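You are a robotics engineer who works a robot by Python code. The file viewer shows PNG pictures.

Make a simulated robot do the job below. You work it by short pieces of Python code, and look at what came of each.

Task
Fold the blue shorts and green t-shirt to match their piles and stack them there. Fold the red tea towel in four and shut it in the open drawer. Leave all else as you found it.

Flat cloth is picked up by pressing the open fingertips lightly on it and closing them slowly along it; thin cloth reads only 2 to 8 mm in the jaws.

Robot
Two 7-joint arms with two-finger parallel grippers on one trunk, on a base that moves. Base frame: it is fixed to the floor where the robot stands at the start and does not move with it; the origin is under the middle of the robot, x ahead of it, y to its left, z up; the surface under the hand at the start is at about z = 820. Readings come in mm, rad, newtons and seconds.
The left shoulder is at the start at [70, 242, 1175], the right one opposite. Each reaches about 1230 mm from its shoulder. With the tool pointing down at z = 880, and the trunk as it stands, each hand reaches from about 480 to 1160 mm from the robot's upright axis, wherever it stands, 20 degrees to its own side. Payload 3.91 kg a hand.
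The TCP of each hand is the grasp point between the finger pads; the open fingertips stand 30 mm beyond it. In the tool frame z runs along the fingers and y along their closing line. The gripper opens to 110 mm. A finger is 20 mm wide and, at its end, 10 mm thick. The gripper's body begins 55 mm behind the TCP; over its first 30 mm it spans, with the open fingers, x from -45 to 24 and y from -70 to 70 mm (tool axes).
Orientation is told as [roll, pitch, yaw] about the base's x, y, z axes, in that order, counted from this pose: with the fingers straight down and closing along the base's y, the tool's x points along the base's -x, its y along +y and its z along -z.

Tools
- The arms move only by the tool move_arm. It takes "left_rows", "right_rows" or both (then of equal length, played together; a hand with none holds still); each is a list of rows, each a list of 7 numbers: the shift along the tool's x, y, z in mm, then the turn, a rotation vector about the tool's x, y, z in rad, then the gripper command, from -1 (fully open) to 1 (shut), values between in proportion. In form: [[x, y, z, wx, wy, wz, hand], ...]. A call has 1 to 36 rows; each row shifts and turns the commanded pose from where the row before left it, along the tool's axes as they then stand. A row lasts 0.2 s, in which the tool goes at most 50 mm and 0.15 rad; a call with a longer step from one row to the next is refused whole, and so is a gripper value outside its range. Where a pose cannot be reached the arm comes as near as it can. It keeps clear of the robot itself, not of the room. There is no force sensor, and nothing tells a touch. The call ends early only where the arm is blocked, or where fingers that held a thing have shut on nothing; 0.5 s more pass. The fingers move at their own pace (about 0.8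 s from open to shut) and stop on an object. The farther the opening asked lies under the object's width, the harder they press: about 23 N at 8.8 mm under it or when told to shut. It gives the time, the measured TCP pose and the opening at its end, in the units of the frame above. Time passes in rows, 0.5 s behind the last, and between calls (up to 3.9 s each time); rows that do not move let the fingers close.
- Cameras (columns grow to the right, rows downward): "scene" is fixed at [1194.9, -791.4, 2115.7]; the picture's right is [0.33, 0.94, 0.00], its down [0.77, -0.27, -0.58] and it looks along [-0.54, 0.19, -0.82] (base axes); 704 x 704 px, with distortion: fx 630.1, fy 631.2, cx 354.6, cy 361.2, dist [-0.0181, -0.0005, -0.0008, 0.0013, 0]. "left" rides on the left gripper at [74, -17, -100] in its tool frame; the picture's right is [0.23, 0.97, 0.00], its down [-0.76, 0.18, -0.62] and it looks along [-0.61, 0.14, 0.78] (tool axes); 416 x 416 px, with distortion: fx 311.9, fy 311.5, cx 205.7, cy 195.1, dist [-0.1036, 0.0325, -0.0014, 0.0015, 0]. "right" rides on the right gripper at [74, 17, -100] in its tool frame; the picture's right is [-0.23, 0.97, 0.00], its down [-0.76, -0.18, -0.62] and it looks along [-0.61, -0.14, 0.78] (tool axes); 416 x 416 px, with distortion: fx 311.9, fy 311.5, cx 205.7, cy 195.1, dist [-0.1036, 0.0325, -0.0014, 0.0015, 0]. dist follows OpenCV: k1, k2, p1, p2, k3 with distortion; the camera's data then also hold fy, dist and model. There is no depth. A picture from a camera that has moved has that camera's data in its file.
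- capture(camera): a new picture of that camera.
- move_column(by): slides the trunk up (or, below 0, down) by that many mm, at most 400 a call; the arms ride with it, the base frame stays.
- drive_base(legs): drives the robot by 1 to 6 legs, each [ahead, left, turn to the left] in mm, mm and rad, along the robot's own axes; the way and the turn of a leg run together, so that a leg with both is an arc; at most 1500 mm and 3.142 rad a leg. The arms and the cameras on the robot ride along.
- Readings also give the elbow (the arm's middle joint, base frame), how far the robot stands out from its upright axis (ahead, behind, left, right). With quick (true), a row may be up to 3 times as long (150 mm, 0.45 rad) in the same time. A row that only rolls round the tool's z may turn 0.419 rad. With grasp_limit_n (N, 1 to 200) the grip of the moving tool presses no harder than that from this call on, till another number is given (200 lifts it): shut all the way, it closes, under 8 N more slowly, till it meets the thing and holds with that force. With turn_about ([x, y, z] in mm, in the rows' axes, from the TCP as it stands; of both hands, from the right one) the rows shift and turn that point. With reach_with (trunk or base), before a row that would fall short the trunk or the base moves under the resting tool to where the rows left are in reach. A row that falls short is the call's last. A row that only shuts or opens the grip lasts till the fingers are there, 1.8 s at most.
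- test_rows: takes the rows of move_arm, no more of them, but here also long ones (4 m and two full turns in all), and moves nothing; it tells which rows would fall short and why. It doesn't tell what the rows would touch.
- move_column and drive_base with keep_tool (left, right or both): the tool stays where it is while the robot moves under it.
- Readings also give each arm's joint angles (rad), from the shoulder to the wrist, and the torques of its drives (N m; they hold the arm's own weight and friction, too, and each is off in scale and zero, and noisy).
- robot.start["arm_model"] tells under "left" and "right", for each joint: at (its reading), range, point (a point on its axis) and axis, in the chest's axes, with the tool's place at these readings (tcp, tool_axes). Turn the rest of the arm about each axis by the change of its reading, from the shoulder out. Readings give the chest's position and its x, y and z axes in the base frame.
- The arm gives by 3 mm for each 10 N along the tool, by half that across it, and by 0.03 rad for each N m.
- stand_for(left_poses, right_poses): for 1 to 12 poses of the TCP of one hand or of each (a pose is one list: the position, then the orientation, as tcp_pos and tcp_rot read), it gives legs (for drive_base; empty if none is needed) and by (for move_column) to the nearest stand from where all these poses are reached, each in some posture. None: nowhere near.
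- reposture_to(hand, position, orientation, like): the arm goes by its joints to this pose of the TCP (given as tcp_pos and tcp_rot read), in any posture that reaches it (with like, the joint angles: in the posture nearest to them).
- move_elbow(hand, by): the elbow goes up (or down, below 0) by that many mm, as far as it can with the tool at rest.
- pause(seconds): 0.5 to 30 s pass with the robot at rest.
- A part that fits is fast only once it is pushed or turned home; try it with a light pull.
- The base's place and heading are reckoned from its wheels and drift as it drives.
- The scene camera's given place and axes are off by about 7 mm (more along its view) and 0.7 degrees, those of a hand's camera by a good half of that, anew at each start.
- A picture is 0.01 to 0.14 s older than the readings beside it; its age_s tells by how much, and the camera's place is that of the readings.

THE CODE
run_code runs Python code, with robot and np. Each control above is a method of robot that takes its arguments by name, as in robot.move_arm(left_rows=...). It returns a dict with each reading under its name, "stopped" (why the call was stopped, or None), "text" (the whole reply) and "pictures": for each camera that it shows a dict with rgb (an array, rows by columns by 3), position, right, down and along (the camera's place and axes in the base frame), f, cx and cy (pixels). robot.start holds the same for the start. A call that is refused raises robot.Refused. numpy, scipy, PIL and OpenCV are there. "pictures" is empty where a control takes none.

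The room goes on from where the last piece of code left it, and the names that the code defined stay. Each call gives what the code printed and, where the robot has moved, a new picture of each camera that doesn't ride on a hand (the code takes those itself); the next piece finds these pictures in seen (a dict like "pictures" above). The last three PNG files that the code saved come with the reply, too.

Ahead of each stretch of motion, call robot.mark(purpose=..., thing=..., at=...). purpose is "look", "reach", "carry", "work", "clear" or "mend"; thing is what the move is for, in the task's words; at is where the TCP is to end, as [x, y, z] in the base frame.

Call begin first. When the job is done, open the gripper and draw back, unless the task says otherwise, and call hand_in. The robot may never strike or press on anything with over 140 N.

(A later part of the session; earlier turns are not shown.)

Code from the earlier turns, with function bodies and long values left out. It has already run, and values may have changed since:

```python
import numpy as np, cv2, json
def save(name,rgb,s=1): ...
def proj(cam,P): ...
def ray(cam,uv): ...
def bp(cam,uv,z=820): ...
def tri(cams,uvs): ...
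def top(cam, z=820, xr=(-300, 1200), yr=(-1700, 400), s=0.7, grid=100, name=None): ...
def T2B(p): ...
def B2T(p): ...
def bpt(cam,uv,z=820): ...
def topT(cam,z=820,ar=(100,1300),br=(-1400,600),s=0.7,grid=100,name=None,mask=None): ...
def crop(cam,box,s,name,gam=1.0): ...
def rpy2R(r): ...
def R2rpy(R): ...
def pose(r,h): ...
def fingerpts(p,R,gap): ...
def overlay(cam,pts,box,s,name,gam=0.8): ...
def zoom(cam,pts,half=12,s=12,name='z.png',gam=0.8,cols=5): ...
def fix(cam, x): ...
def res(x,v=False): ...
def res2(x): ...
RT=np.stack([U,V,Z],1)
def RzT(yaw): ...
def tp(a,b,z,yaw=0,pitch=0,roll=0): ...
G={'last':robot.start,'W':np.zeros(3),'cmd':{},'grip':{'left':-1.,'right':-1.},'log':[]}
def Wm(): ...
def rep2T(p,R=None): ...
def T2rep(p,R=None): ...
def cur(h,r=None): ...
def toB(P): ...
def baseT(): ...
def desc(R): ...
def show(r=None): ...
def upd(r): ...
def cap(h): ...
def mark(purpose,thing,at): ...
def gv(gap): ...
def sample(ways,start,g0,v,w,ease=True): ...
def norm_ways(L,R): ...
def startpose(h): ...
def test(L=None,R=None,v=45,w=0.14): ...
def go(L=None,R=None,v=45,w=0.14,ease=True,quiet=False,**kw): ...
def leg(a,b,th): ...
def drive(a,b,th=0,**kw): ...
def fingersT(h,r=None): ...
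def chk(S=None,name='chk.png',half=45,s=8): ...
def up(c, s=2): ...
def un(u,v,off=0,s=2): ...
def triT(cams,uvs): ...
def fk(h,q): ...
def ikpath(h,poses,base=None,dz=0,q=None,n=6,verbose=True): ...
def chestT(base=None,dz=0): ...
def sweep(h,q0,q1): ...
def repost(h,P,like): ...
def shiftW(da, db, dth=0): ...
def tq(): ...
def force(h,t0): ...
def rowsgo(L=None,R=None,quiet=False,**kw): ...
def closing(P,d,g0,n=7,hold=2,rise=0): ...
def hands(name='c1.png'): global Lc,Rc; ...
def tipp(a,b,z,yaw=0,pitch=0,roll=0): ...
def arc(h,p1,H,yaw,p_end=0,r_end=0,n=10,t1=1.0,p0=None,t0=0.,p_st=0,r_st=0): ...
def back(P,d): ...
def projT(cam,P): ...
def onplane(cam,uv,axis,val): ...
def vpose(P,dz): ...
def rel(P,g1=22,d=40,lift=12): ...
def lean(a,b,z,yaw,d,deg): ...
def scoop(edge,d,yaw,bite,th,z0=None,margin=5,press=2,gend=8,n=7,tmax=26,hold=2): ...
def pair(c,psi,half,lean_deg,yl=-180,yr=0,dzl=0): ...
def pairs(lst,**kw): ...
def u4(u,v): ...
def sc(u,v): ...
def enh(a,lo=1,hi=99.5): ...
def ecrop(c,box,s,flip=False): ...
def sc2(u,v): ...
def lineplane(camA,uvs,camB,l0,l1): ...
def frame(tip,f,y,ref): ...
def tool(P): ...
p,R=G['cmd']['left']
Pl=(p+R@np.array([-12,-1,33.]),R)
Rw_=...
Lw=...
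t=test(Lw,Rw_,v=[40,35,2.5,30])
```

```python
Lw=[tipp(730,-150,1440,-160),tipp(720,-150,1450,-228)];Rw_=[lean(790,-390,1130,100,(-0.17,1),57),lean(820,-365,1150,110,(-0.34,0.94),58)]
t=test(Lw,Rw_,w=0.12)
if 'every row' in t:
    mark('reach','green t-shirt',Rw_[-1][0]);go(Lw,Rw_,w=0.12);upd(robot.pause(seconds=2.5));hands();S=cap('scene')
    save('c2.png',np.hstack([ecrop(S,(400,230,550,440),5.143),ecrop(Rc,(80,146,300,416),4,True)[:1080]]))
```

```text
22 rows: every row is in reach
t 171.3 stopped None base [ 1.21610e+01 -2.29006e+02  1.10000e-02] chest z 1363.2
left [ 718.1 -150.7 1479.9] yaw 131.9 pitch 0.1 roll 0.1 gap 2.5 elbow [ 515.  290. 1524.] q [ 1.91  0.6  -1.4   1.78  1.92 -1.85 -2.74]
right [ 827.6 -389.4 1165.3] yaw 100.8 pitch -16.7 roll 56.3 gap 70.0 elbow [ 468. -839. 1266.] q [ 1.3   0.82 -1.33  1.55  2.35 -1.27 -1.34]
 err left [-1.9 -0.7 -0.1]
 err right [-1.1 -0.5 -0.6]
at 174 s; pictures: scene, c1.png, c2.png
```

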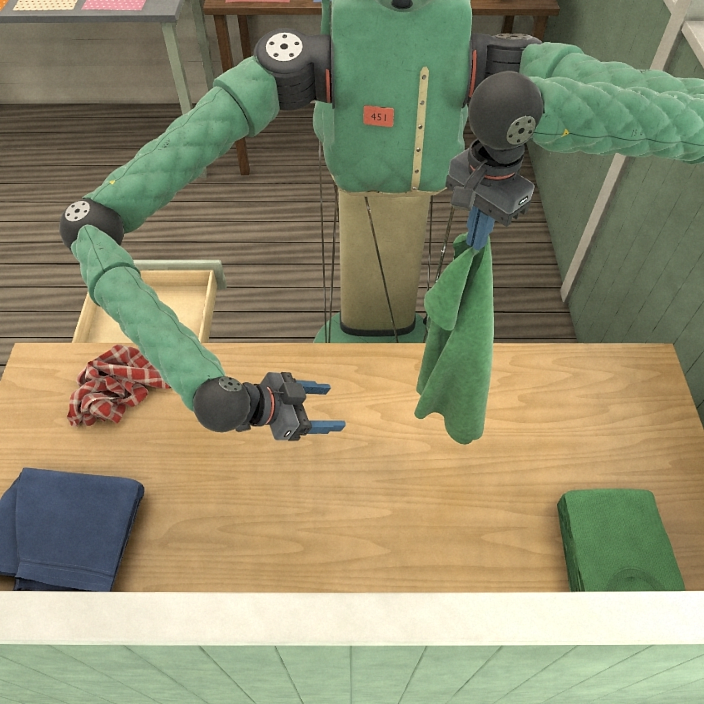

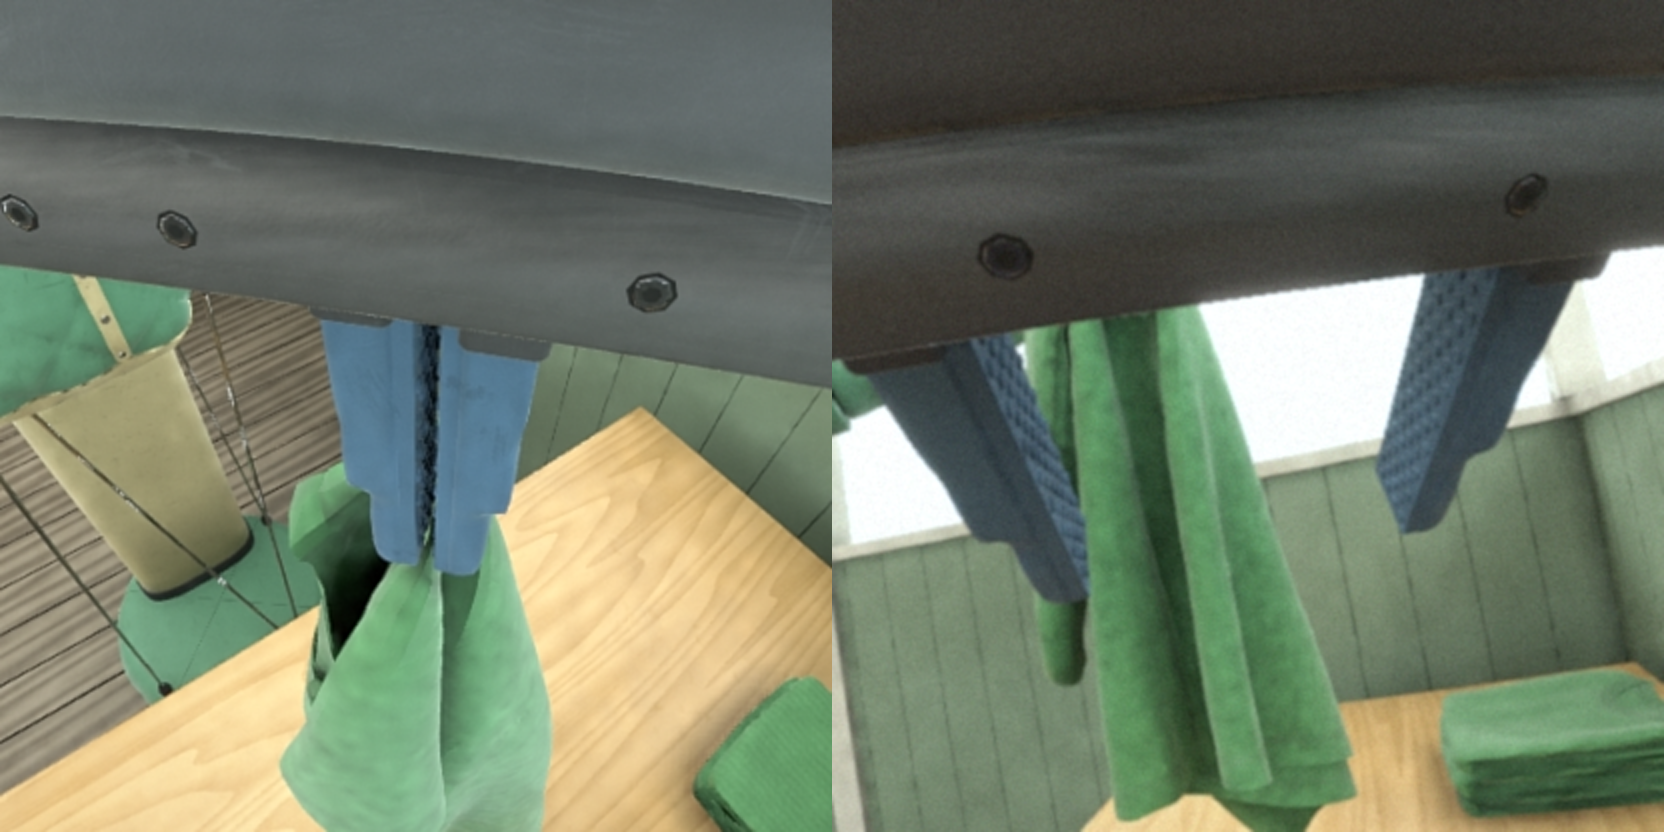

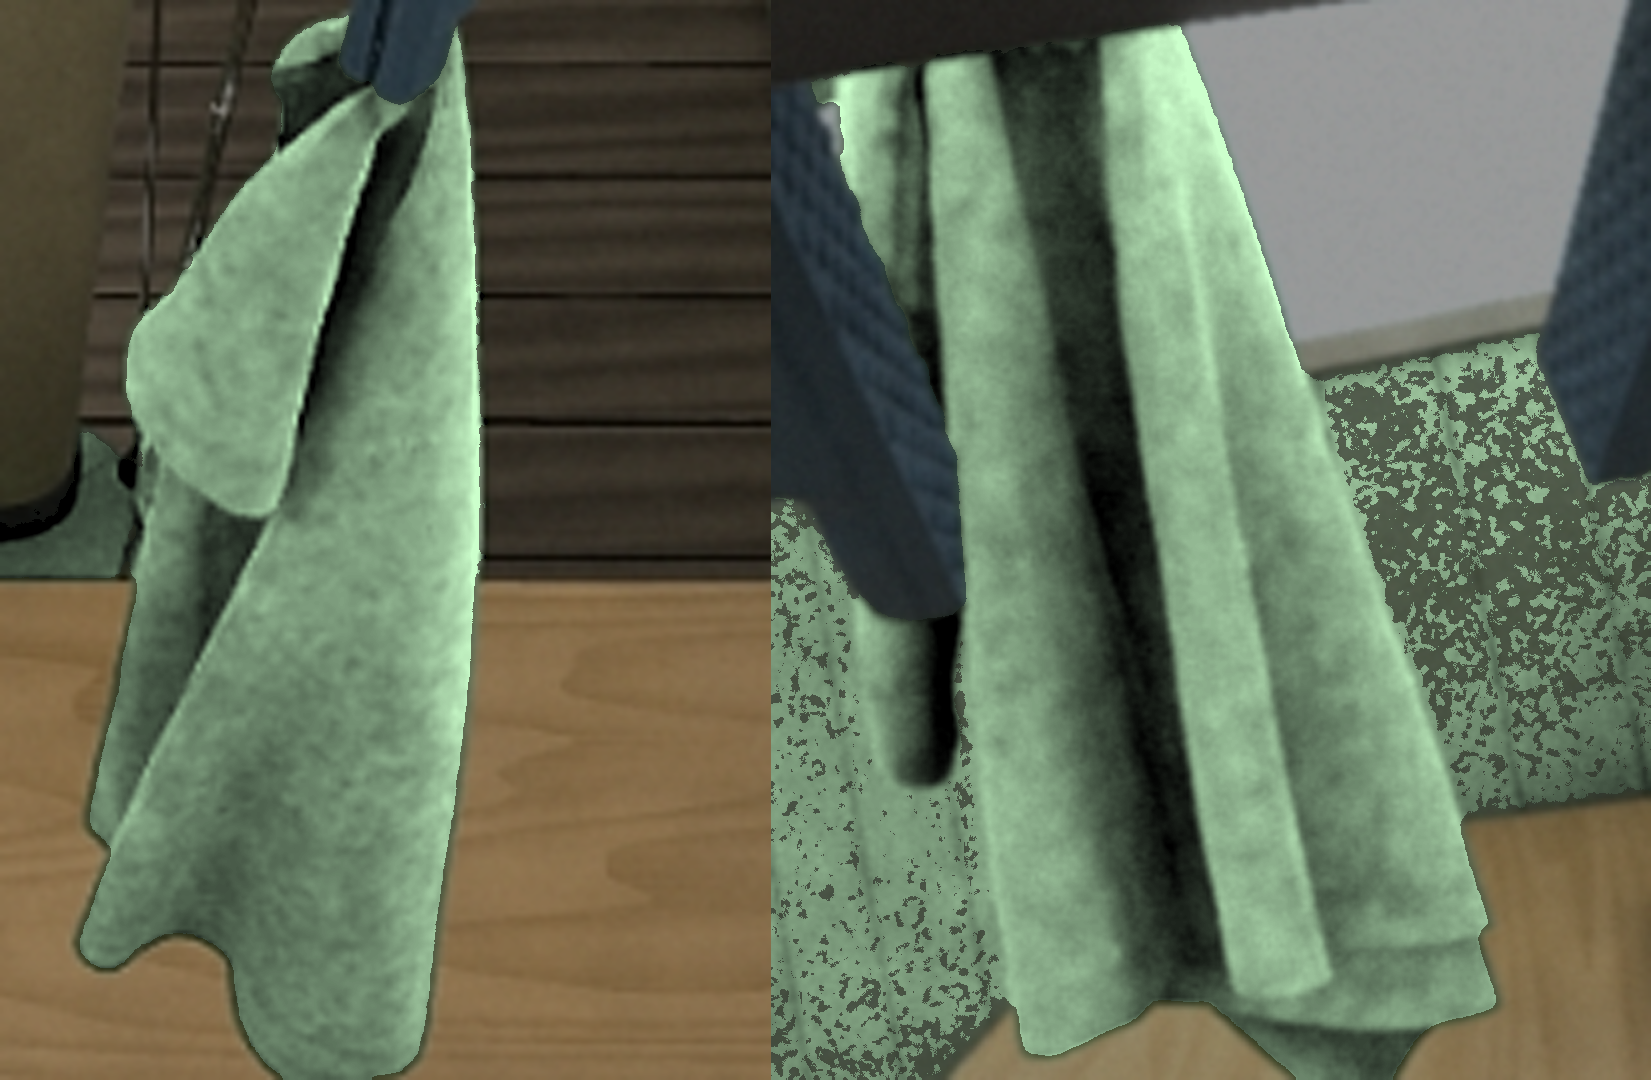

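```python
def xcam(cam,P0,P1):
    "camera carried rigidly from pose P0 to P1 (table-frame poses)"
    Rr=RT@P1[1]@P0[1].T@RT.T;c=dict(cam);c['position']=T2B(P1[0])+Rr@(cam['position']-T2B(P0[0]))
    for k in('right','down','along'):c[k]=Rr@cam[k]
    return c
for i in range(-5,0):print(i,G['log'][i]['clock'],G['log'][i]['left_tcp_pos'],G['log'][i]['left_tcp_rot'])
old=G['log'][-3]
Rold=xcam(Rc,cur('right'),cur('right',old))
Sv=xcam(S,cur('left',old),cur('left'));Rv=xcam(Rold,cur('left',old),cur('left'))
def s3(u,v): return (380+(u+0.5)/5.4-0.5,240+(v+0.5)/5.4-0.5)
print('cuff corner',triT([Sv,Rv],[s3(200,1000),un(1335,592,832)]))
print('underarm',triT([Sv,Rv],[s3(60,778),un(1232,492,832)]))
print('lower neck',triT([Sv,Lc],[s3(455,565),un(313,690)]),triT([Sv,Lc],[s3(470,610),un(313,700)]))
print('upper neck',triT([Sv,Lc],[s3(482,342),un(292,540)]))
print('cuff corner now',triT([Sv,Rc],[s3(215,1000),un(1066,686,832)]))
print(lineplane(Sv,[s3(470,610),s3(435,710),s3(395,810),s3(310,915),s3(240,995)],Rc,un(1060,330,832),un(1083,670,832)))
save('c2.png',ecrop(Rc,(70,150,170,360),5,True))
```

```text
-5 157.5 [644.6, -388.3, 1438.8] [0.0, -0.26, -1.913]
-4 162.4 [641.7, -395.7, 1460.0] [0.002, 0.0, -1.913]
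-3 165.2 [642.2, -395.2, 1459.8] [0.002, 0.0, -1.913]
-2 171.3 [624.1, -388.0, 1479.9] [-0.003, 0.0, 1.96]
-1 174.1 [623.9, -388.2, 1479.9] [-0.003, 0.0, 1.96]
cuff corner (array([ 629.5, -146.6, 1072.8]), array([2.1, 2.1]))
underarm (array([ 633.3,  -74.5, 1136.7]), array([3.4, 3.4]))
lower neck (array([ 684.5, -182.8, 1308.6]), array([5.9, 5.9])) (array([ 684.1, -187.8, 1292.8]), array([2.5, 2.5]))
upper neck (array([ 677.6, -173.1, 1412.8]), array([1.7, 1.7]))
cuff corner now (array([ 636.7, -149.1, 1065.5]), array([2.4, 2.4]))
[[ 689. -183. 1285.]
 [ 684. -182. 1236.]
 [ 677. -180. 1182.]
 [ 662. -166. 1117.]
 [ 648. -152. 1062.]]
at 174 s; pictures: c2.png
```

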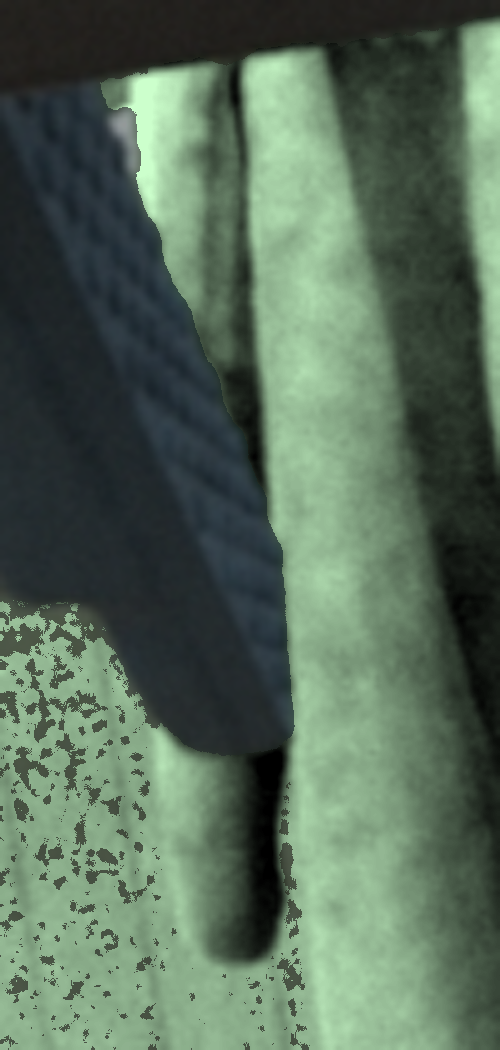

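```python
Rw_=[(lean(672,-255,1195,90,(0,1),66),gv(40))]
t=test(None,Rw_)
if 'every row' in t:
    mark('reach','green t-shirt',[672,-190,1200]);Ra=Rc;go(None,Rw_,v=35);hands();S=cap('scene')
    save('c2.png',ecrop(Rc,(80,146,320,416),4,True))
```

```text
6 rows: every row is in reach
t 176.1 stopped None base [ 1.21610e+01 -2.29006e+02  1.10000e-02] chest z 1363.6
left [ 718.5 -151.4 1479.5] yaw 131.9 pitch 0.1 roll 0.1 gap 2.5 elbow [ 517.  289. 1524.] q [ 1.91  0.6  -1.4   1.77  1.92 -1.85 -2.74]
right [ 671.3 -283.4 1206.5] yaw 90.0 pitch 0.2 roll 66.0 gap 39.2 elbow [ 415. -894. 1286.] q [ 1.32  0.96 -1.42  2.11  2.14 -0.6  -0.82]
 err right [-0.7 -1.  -0.7]
at 176 s; pictures: scene, c1.png, c2.png
```

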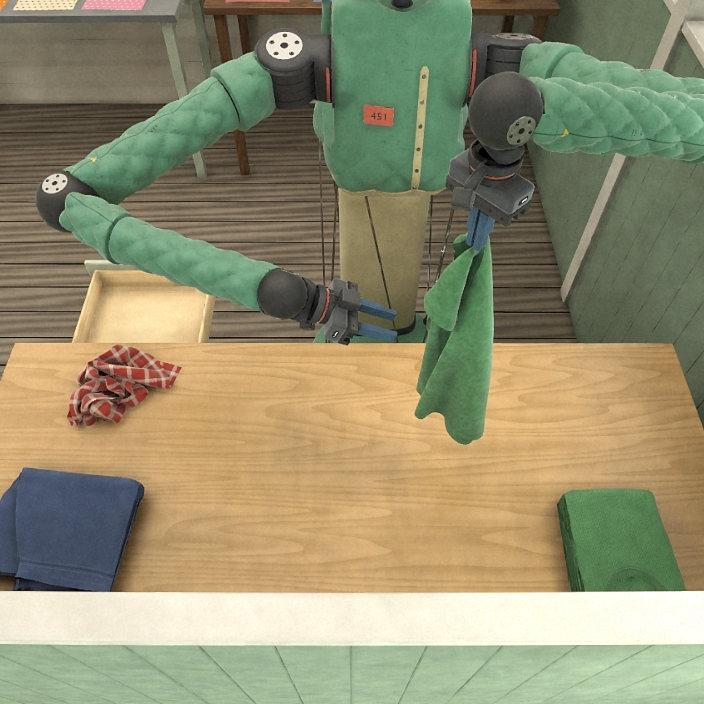

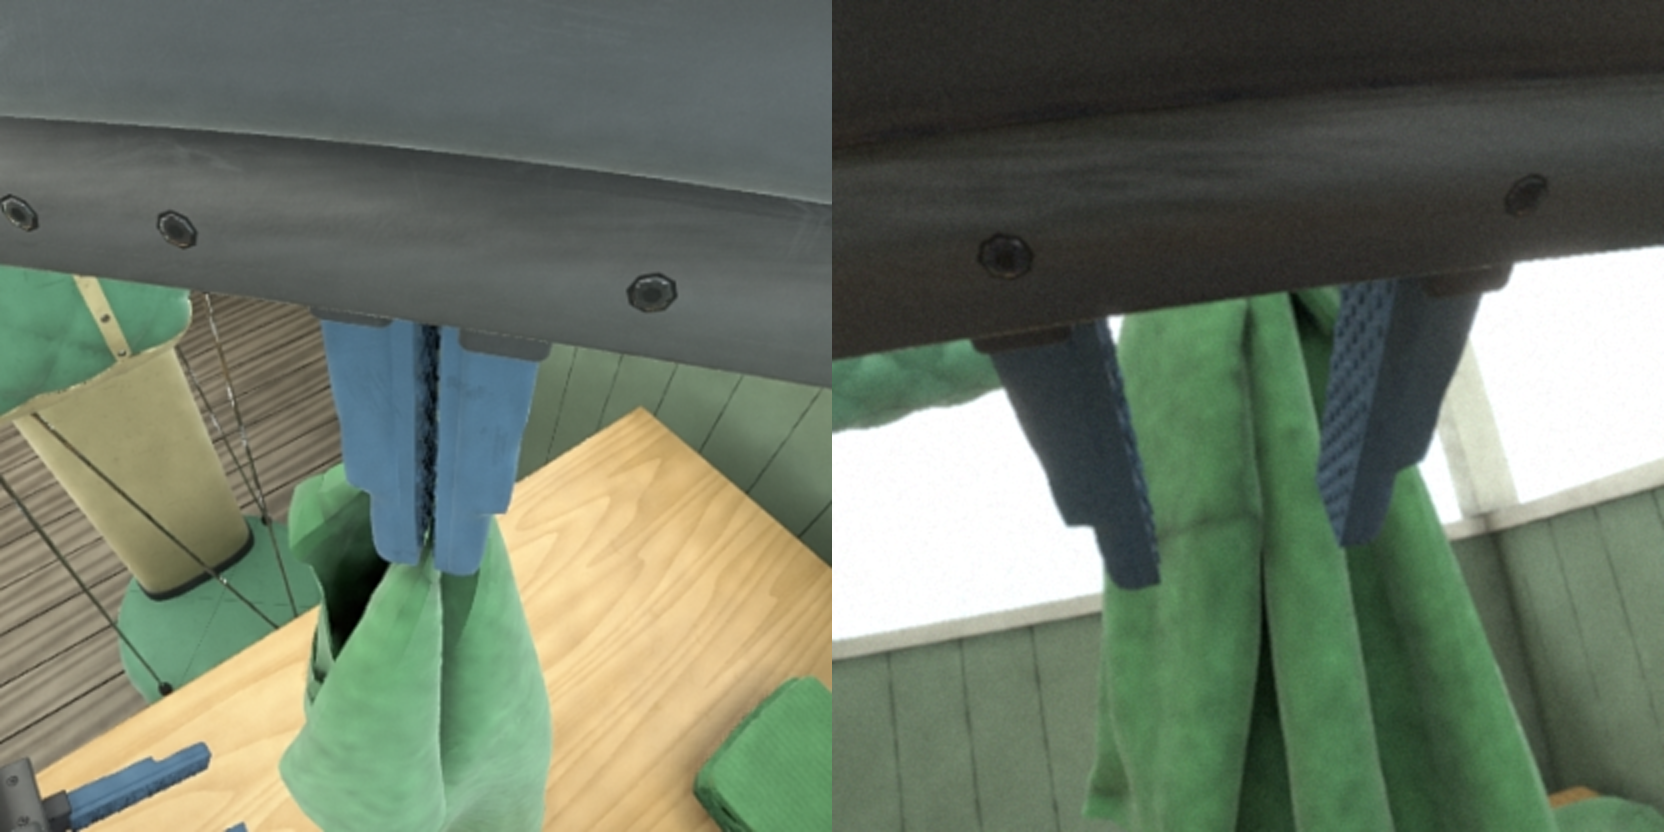

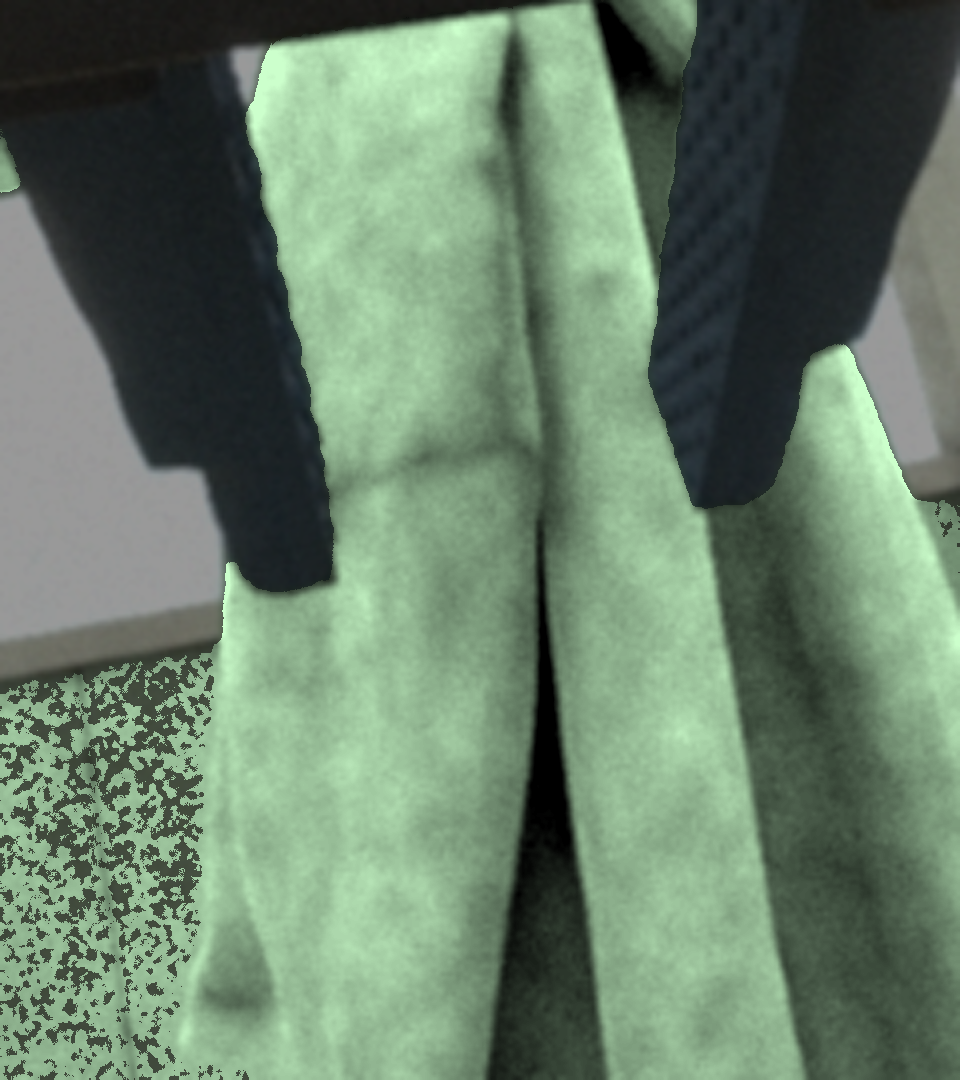

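```python
print('shoulder pt',triT([Sv,Rc],[s3(395,810),un(1260,521,832)]))
print('ridge',lineplane(Sv,[s3(470,610),s3(435,710),s3(395,810)],Rc,un(1246,350,832),un(1260,521,832)))
print('sleeve top',lineplane(Sv,[s3(350,862),s3(310,915),s3(240,995)],Rc,un(1259,600,832),un(1234,830,832)))
print('fold centre',lineplane(Rc,[un(1272,350,832),un(1295,520,832),un(1312,650,832),un(1337,820,832)],Ra,un(1092,380,832),un(1125,700,832)))
print('fold left edge',lineplane(Rc,[un(1262,520,832),un(1272,650,832),un(1291,820,832)],Ra,un(1075,380,832),un(1101,700,832)))
print('fold right edge',lineplane(Rc,[un(1330,520,832),un(1356,650,832),un(1388,820,832)],Ra,un(1117,380,832),un(1165,700,832)))
print('fold in scene',lineplane(Rc,[un(1295,520,832),un(1312,650,832),un(1337,820,832)],S,(426.5,340),(418,388)))
```

```text
shoulder pt (array([ 677.6, -185.2, 1198.5]), array([9.3, 9.3]))
ridge [[ 695. -180. 1276.]
 [ 689. -180. 1227.]
 [ 683. -177. 1172.]]
sleeve top [[ 672. -171. 1146.]
 [ 662. -165. 1115.]
 [ 647. -153. 1064.]]
fold centre [[ 704. -181. 1266.]
 [ 699. -180. 1202.]
 [ 695. -179. 1157.]
 [ 692. -180. 1102.]]
fold left edge [[ 687. -180. 1204.]
 [ 682. -178. 1160.]
 [ 677. -178. 1105.]]
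fold right edge [[ 713. -173. 1200.]
 [ 712. -173. 1153.]
 [ 710. -173. 1095.]]
fold in scene [[ 695. -200. 1200.]
 [ 692. -199. 1159.]
 [ 689. -199. 1109.]]
at 176 s; pictures: none, as the robot has not moved
```

```python
def rp(a,b,z): return lean(a,b,z,95,(-0.09,1),70)
Rw_=[(rp(655,-215,1118),gv(30)),rp(650,-160,1104),rp(658,-161,1150),rp(668,-161,1194)]
t=test(None,Rw_,v=[30,16,16,16])
if 'every row' in t:
    go(None,Rw_[:2],v=[30,14],quiet=True);R1_=cap('right');go(None,Rw_[2:],v=14);hands();S=cap('scene')
    save('c2.png',np.hstack([ecrop(R1_,(110,146,310,416),4,True),ecrop(Rc,(110,146,310,416),4,True)]))
```

```text
14 rows: every row is in reach
t 180.9 stopped None base [ 1.20660e+01 -2.29039e+02  1.10000e-02] chest z 1363.5
left [ 718.1 -150.4 1480.1] yaw 131.9 pitch 0.1 roll 0.1 gap 2.5 elbow [ 517.  289. 1525.] q [ 1.91  0.6  -1.4   1.77  1.92 -1.85 -2.74]
right [ 670.3 -188.7 1203.4] yaw 91.5 pitch -4.9 roll 70.1 gap 29.2 elbow [ 479. -827. 1263.] q [ 1.31  0.79 -1.43  2.04  2.17 -0.56 -0.86]
 err right [-0.3  0.3 -0.9]
at 181 s; pictures: scene, c1.png, c2.png
```

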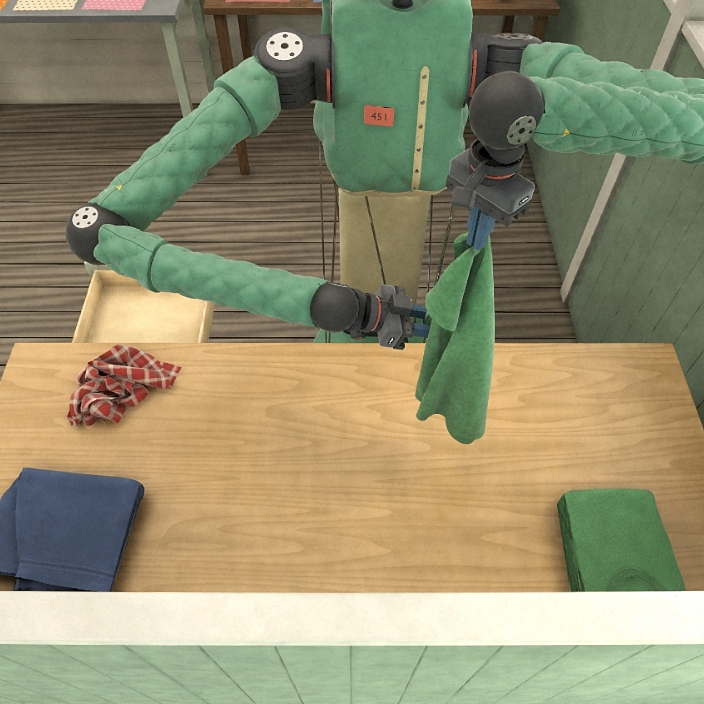

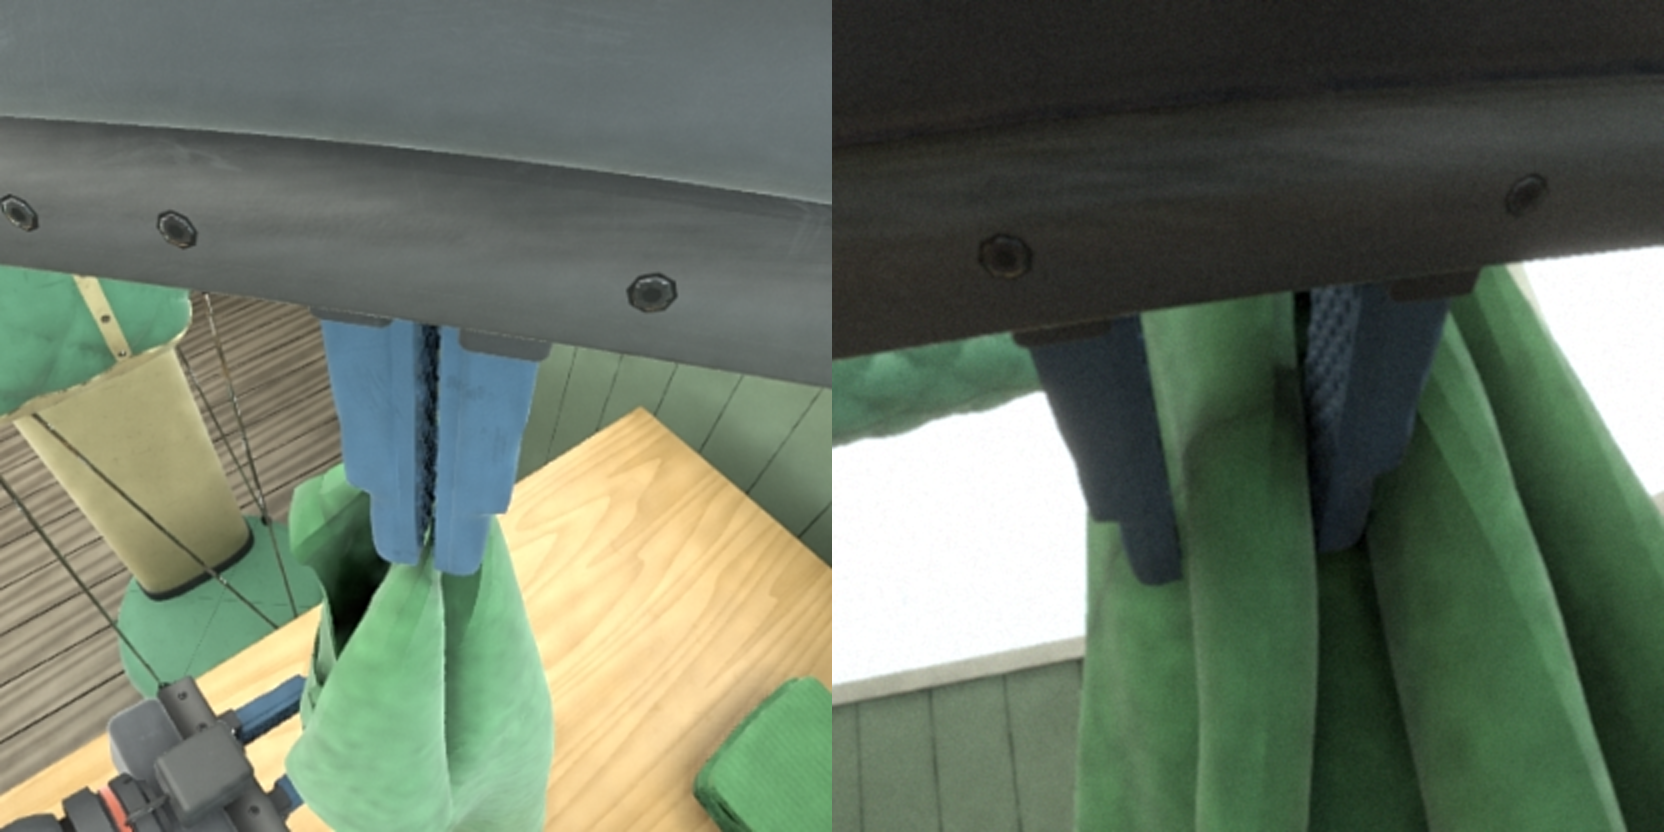

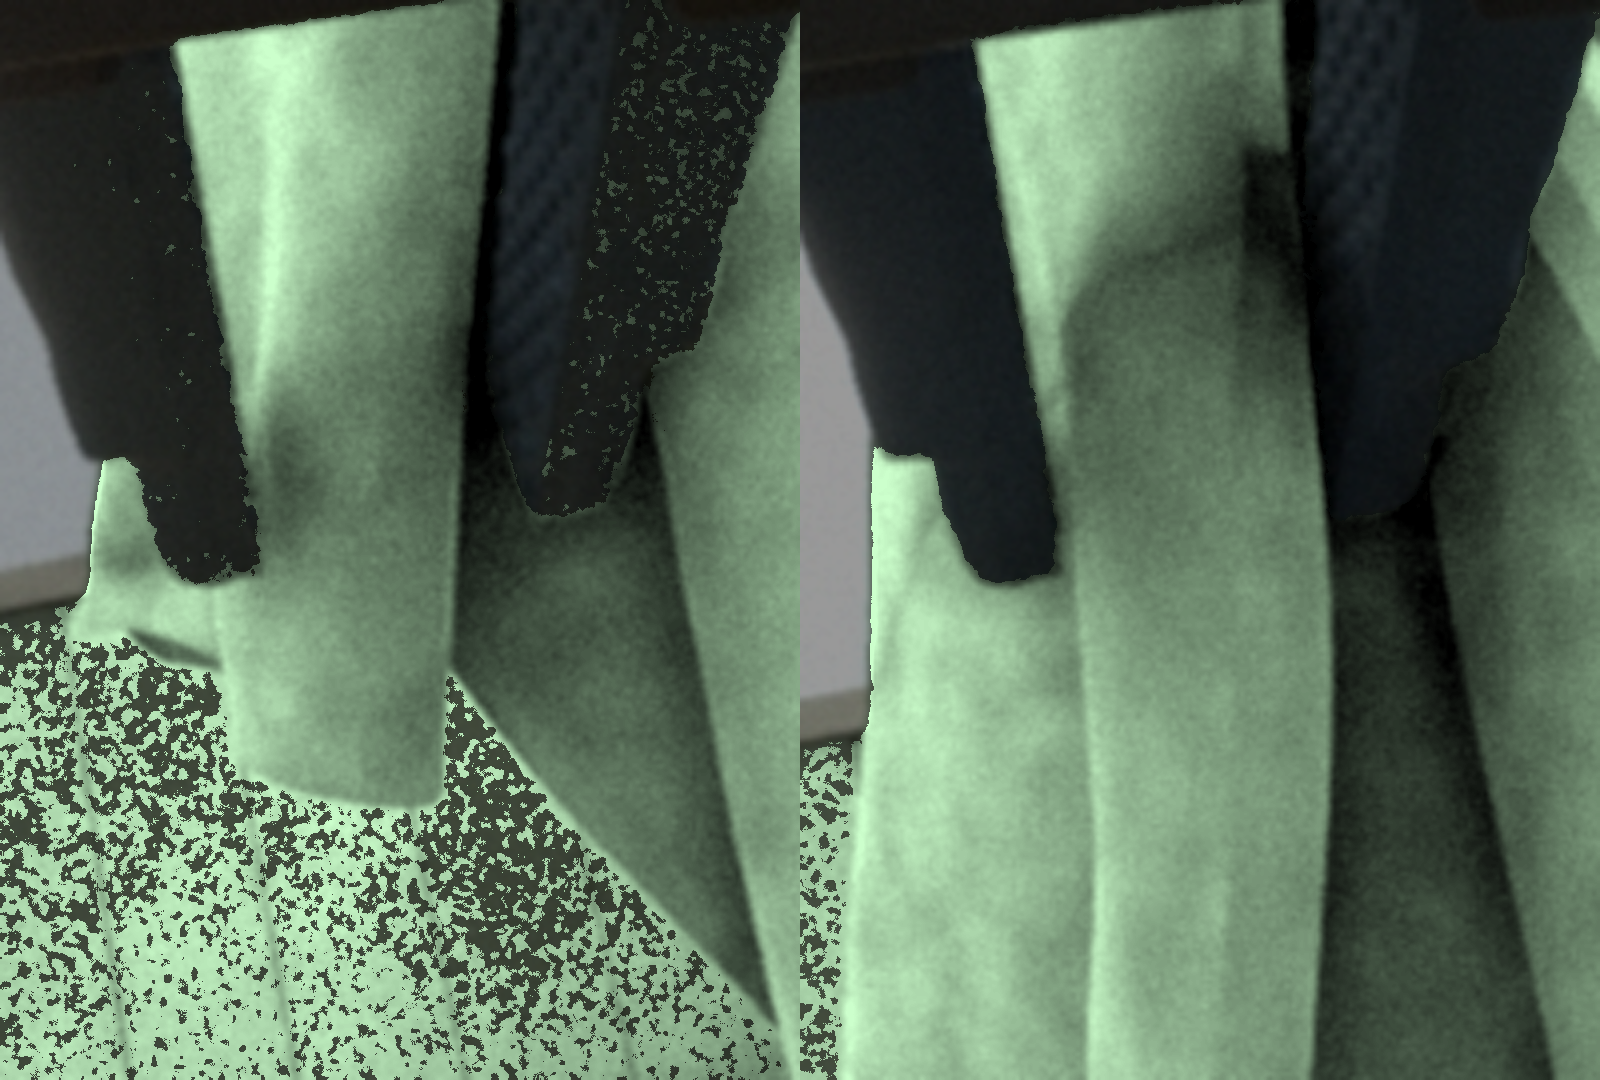

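```python
P=G['cmd']['right']
r=rowsgo(None,closing(P,(1,3,8),gv(30),n=4))
if r['right_finger_gap']>1.5 and r['right_finger_gap']<4.5:
    Lw=[tipp(722,-150,1445,-195),tipp(730,-150,1430,-140),lean(740,-140,1410,-100,(0,-1),6),lean(740,-135,1400,-90,(0,-1),10)]
    Rw_=[lean(640,-200,1235,92,(0,1),62),lean(660,-290,1290,90,(0,1),45),lean(715,-360,1350,90,(0,1),25),lean(740,-383,1390,90,(0,1),10)]
    t=test(Lw,Rw_,v=30,w=0.13)
    if 'every row' in t:
        mark('work','green t-shirt',Rw_[-1][0]);go(Lw,Rw_,v=30,w=0.13);upd(robot.pause(seconds=1.5))
hands();S=cap('scene');save('c2.png',ecrop(S,(260,240,560,480),4.5))
```

```text
t 182.8 stopped None base [ 1.20660e+01 -2.29039e+02  1.10000e-02] chest z 1363.5
left [ 718.  -150.3 1479.9] yaw 131.9 pitch 0.1 roll 0.1 gap 2.5 elbow [ 516.  290. 1525.] q [ 1.91  0.6  -1.4   1.78  1.92 -1.85 -2.74]
right [ 671.  -186.3 1211.6] yaw 91.4 pitch -5.0 roll 69.9 gap 2.8 elbow [ 482. -825. 1267.] q [ 1.32  0.78 -1.43  2.04  2.17 -0.57 -0.84]
21 rows: every row is in reach
t 188.8 stopped None base [ 1.21610e+01 -2.29006e+02  1.10000e-02] chest z 1363.7
left [ 738.3 -129.6 1429.3] yaw -90.1 pitch 0.1 roll -9.9 gap 2.5 elbow [ 474.  332. 1553.] q [ 2.02  0.69 -1.66  1.81  2.02 -1.53 -0.46]
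right [ 739.5 -387.4 1419. ] yaw 89.9 pitch 0.1 roll 9.8 gap 2.8 elbow [ 453. -832. 1527.] q [ 1.99  0.8  -1.64  1.84  1.99 -1.57 -0.5 ]
 err left [-1.7  0.2 -0.2]
 err right [-0.5  0.8 -0.5]
at 191 s; pictures: scene, c1.png, c2.png
```

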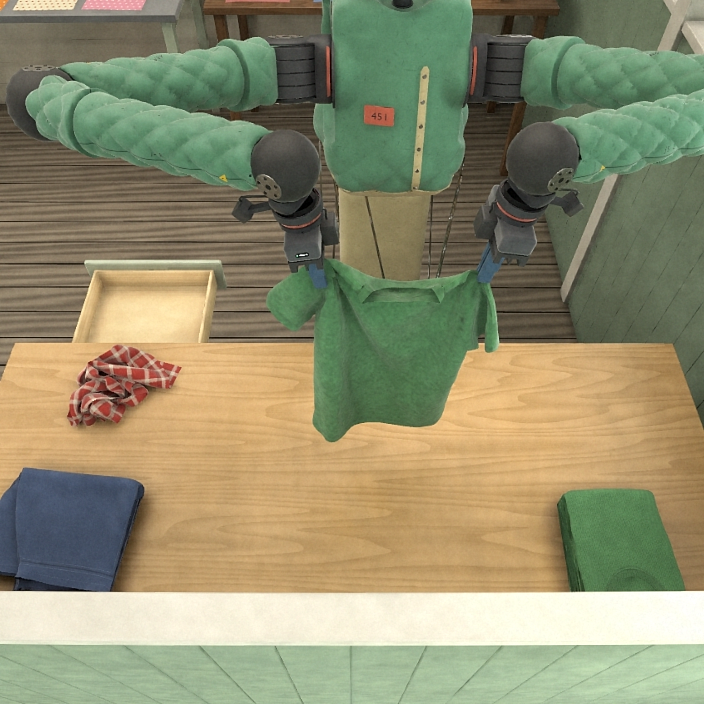

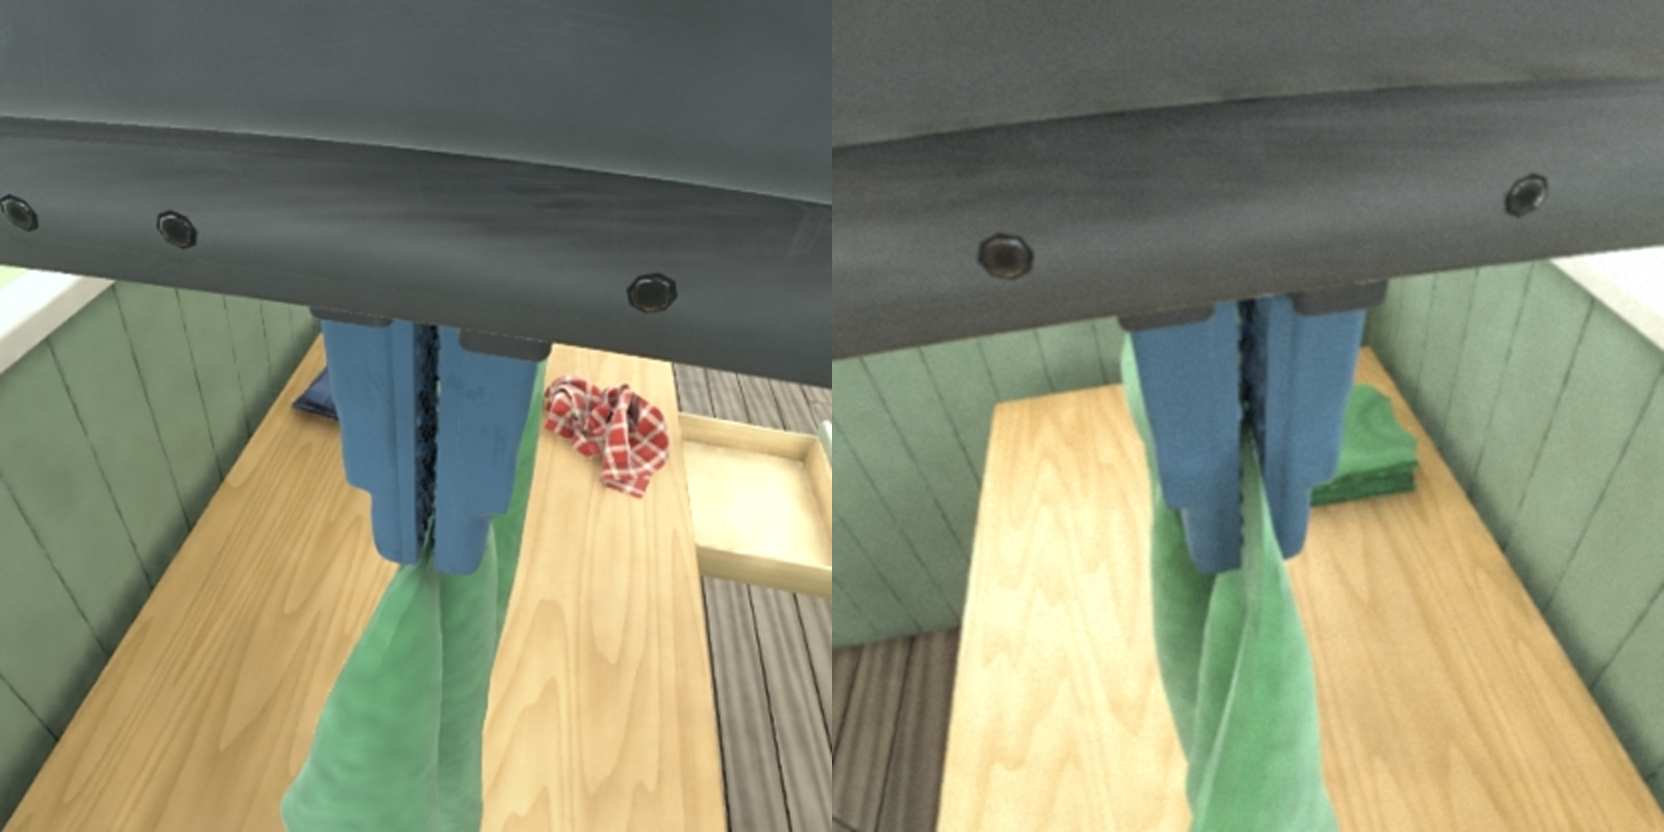

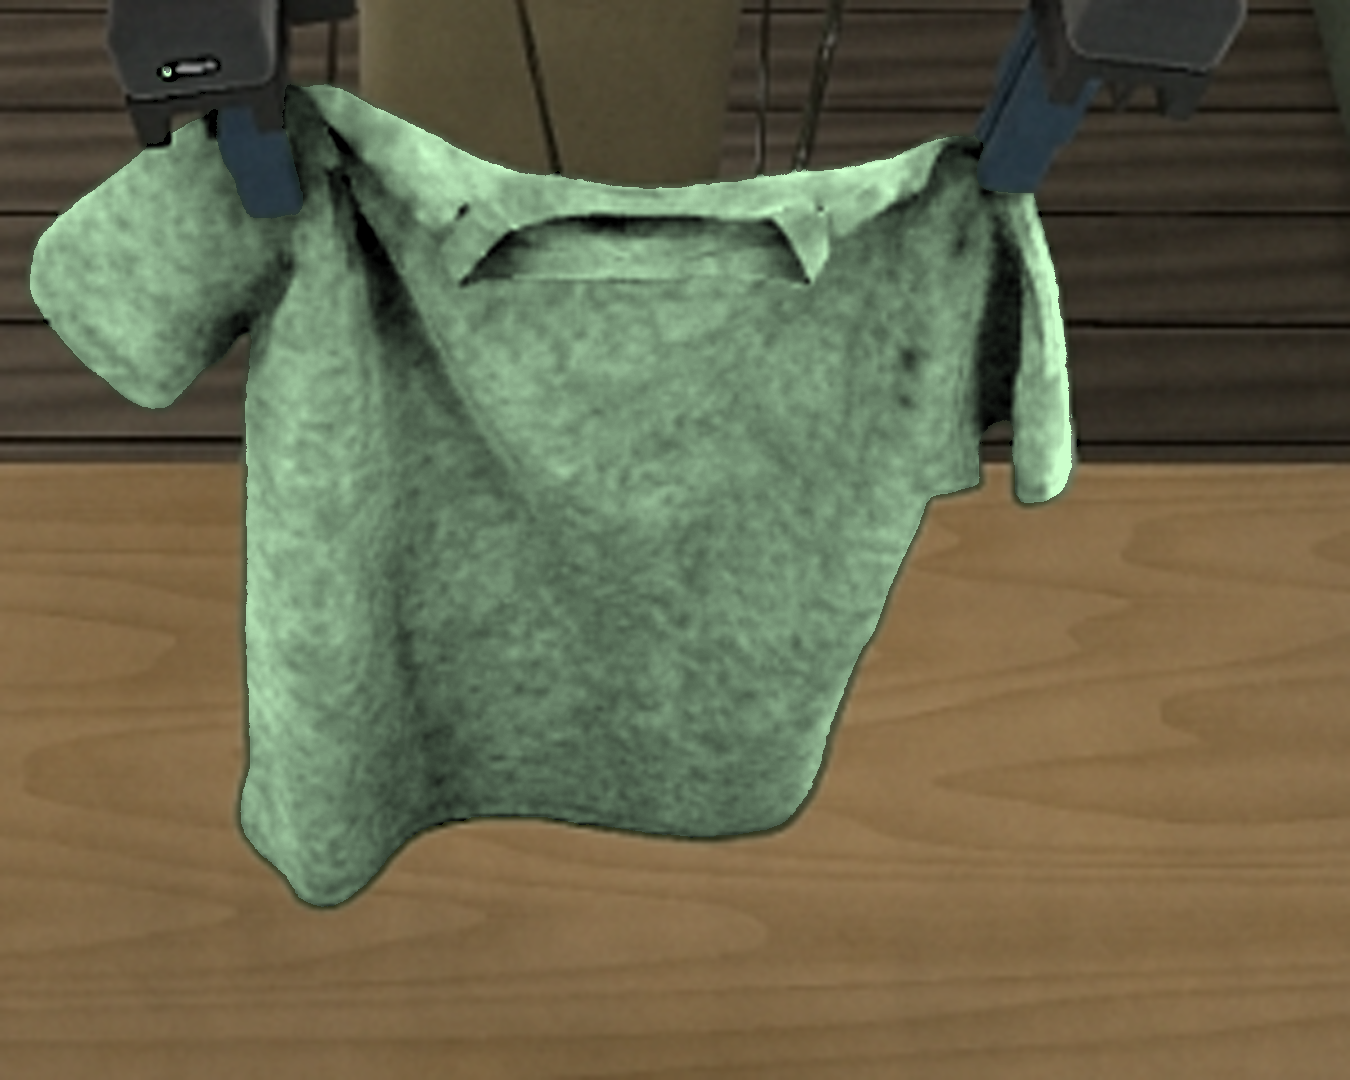

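```python
def two(a,z,pitch,roll=0,bl=-130,br=-388,da=0): return tipp(a,bl,z,-90,pitch,roll),tipp(a+da,br,z-8*min(1,(z-835)/200),90,pitch,0)
pth=[(900,1375,12,0),(1055,1300,22,12),(1062,1245,24,15),(960,1205,26,15),(840,1130,30,15),(730,1020,35,12)]
o=[two(*x) for x in pth];Lw=[x[0] for x in o];Rw_=[x[1] for x in o]
o2=[two(*x) for x in [(640,910,40,10),(565,842,45,8)]]
t=test(Lw+[x[0] for x in o2],Rw_+[x[1] for x in o2],v=[38,30,18,35,40,40,40,30])
if 'every row' in t:
    mark('work','green t-shirt',o2[-1][1][0]);go(Lw,Rw_,v=[38,30,18,35,40,40]);hands();S=cap('scene');save('c2.png',ecrop(S,(230,340,530,600),4.5))
```

```text
32 rows: every row is in reach
t 196.4 stopped None base [ 1.20660e+01 -2.29039e+02  1.10000e-02] chest z 1363.7
left [ 711.2 -135.7 1043.5] yaw -89.7 pitch 34.8 roll 12.1 gap 2.5 elbow [ 548.  275. 1433.] q [ 1.76  0.56 -2.13  2.14  0.82 -1.35  0.15]
right [ 711.  -388.4 1036.5] yaw 89.9 pitch 35.0 roll 0.0 gap 2.8 elbow [ 477. -843. 1373.] q [ 1.63  0.82 -2.01  2.2   0.7  -1.2   0.08]
 err left [-1.6 -0.6 -0.5]
 err right [-1.8 -0.4 -0.7]
at 198 s; pictures: scene, c1.png, c2.png
```

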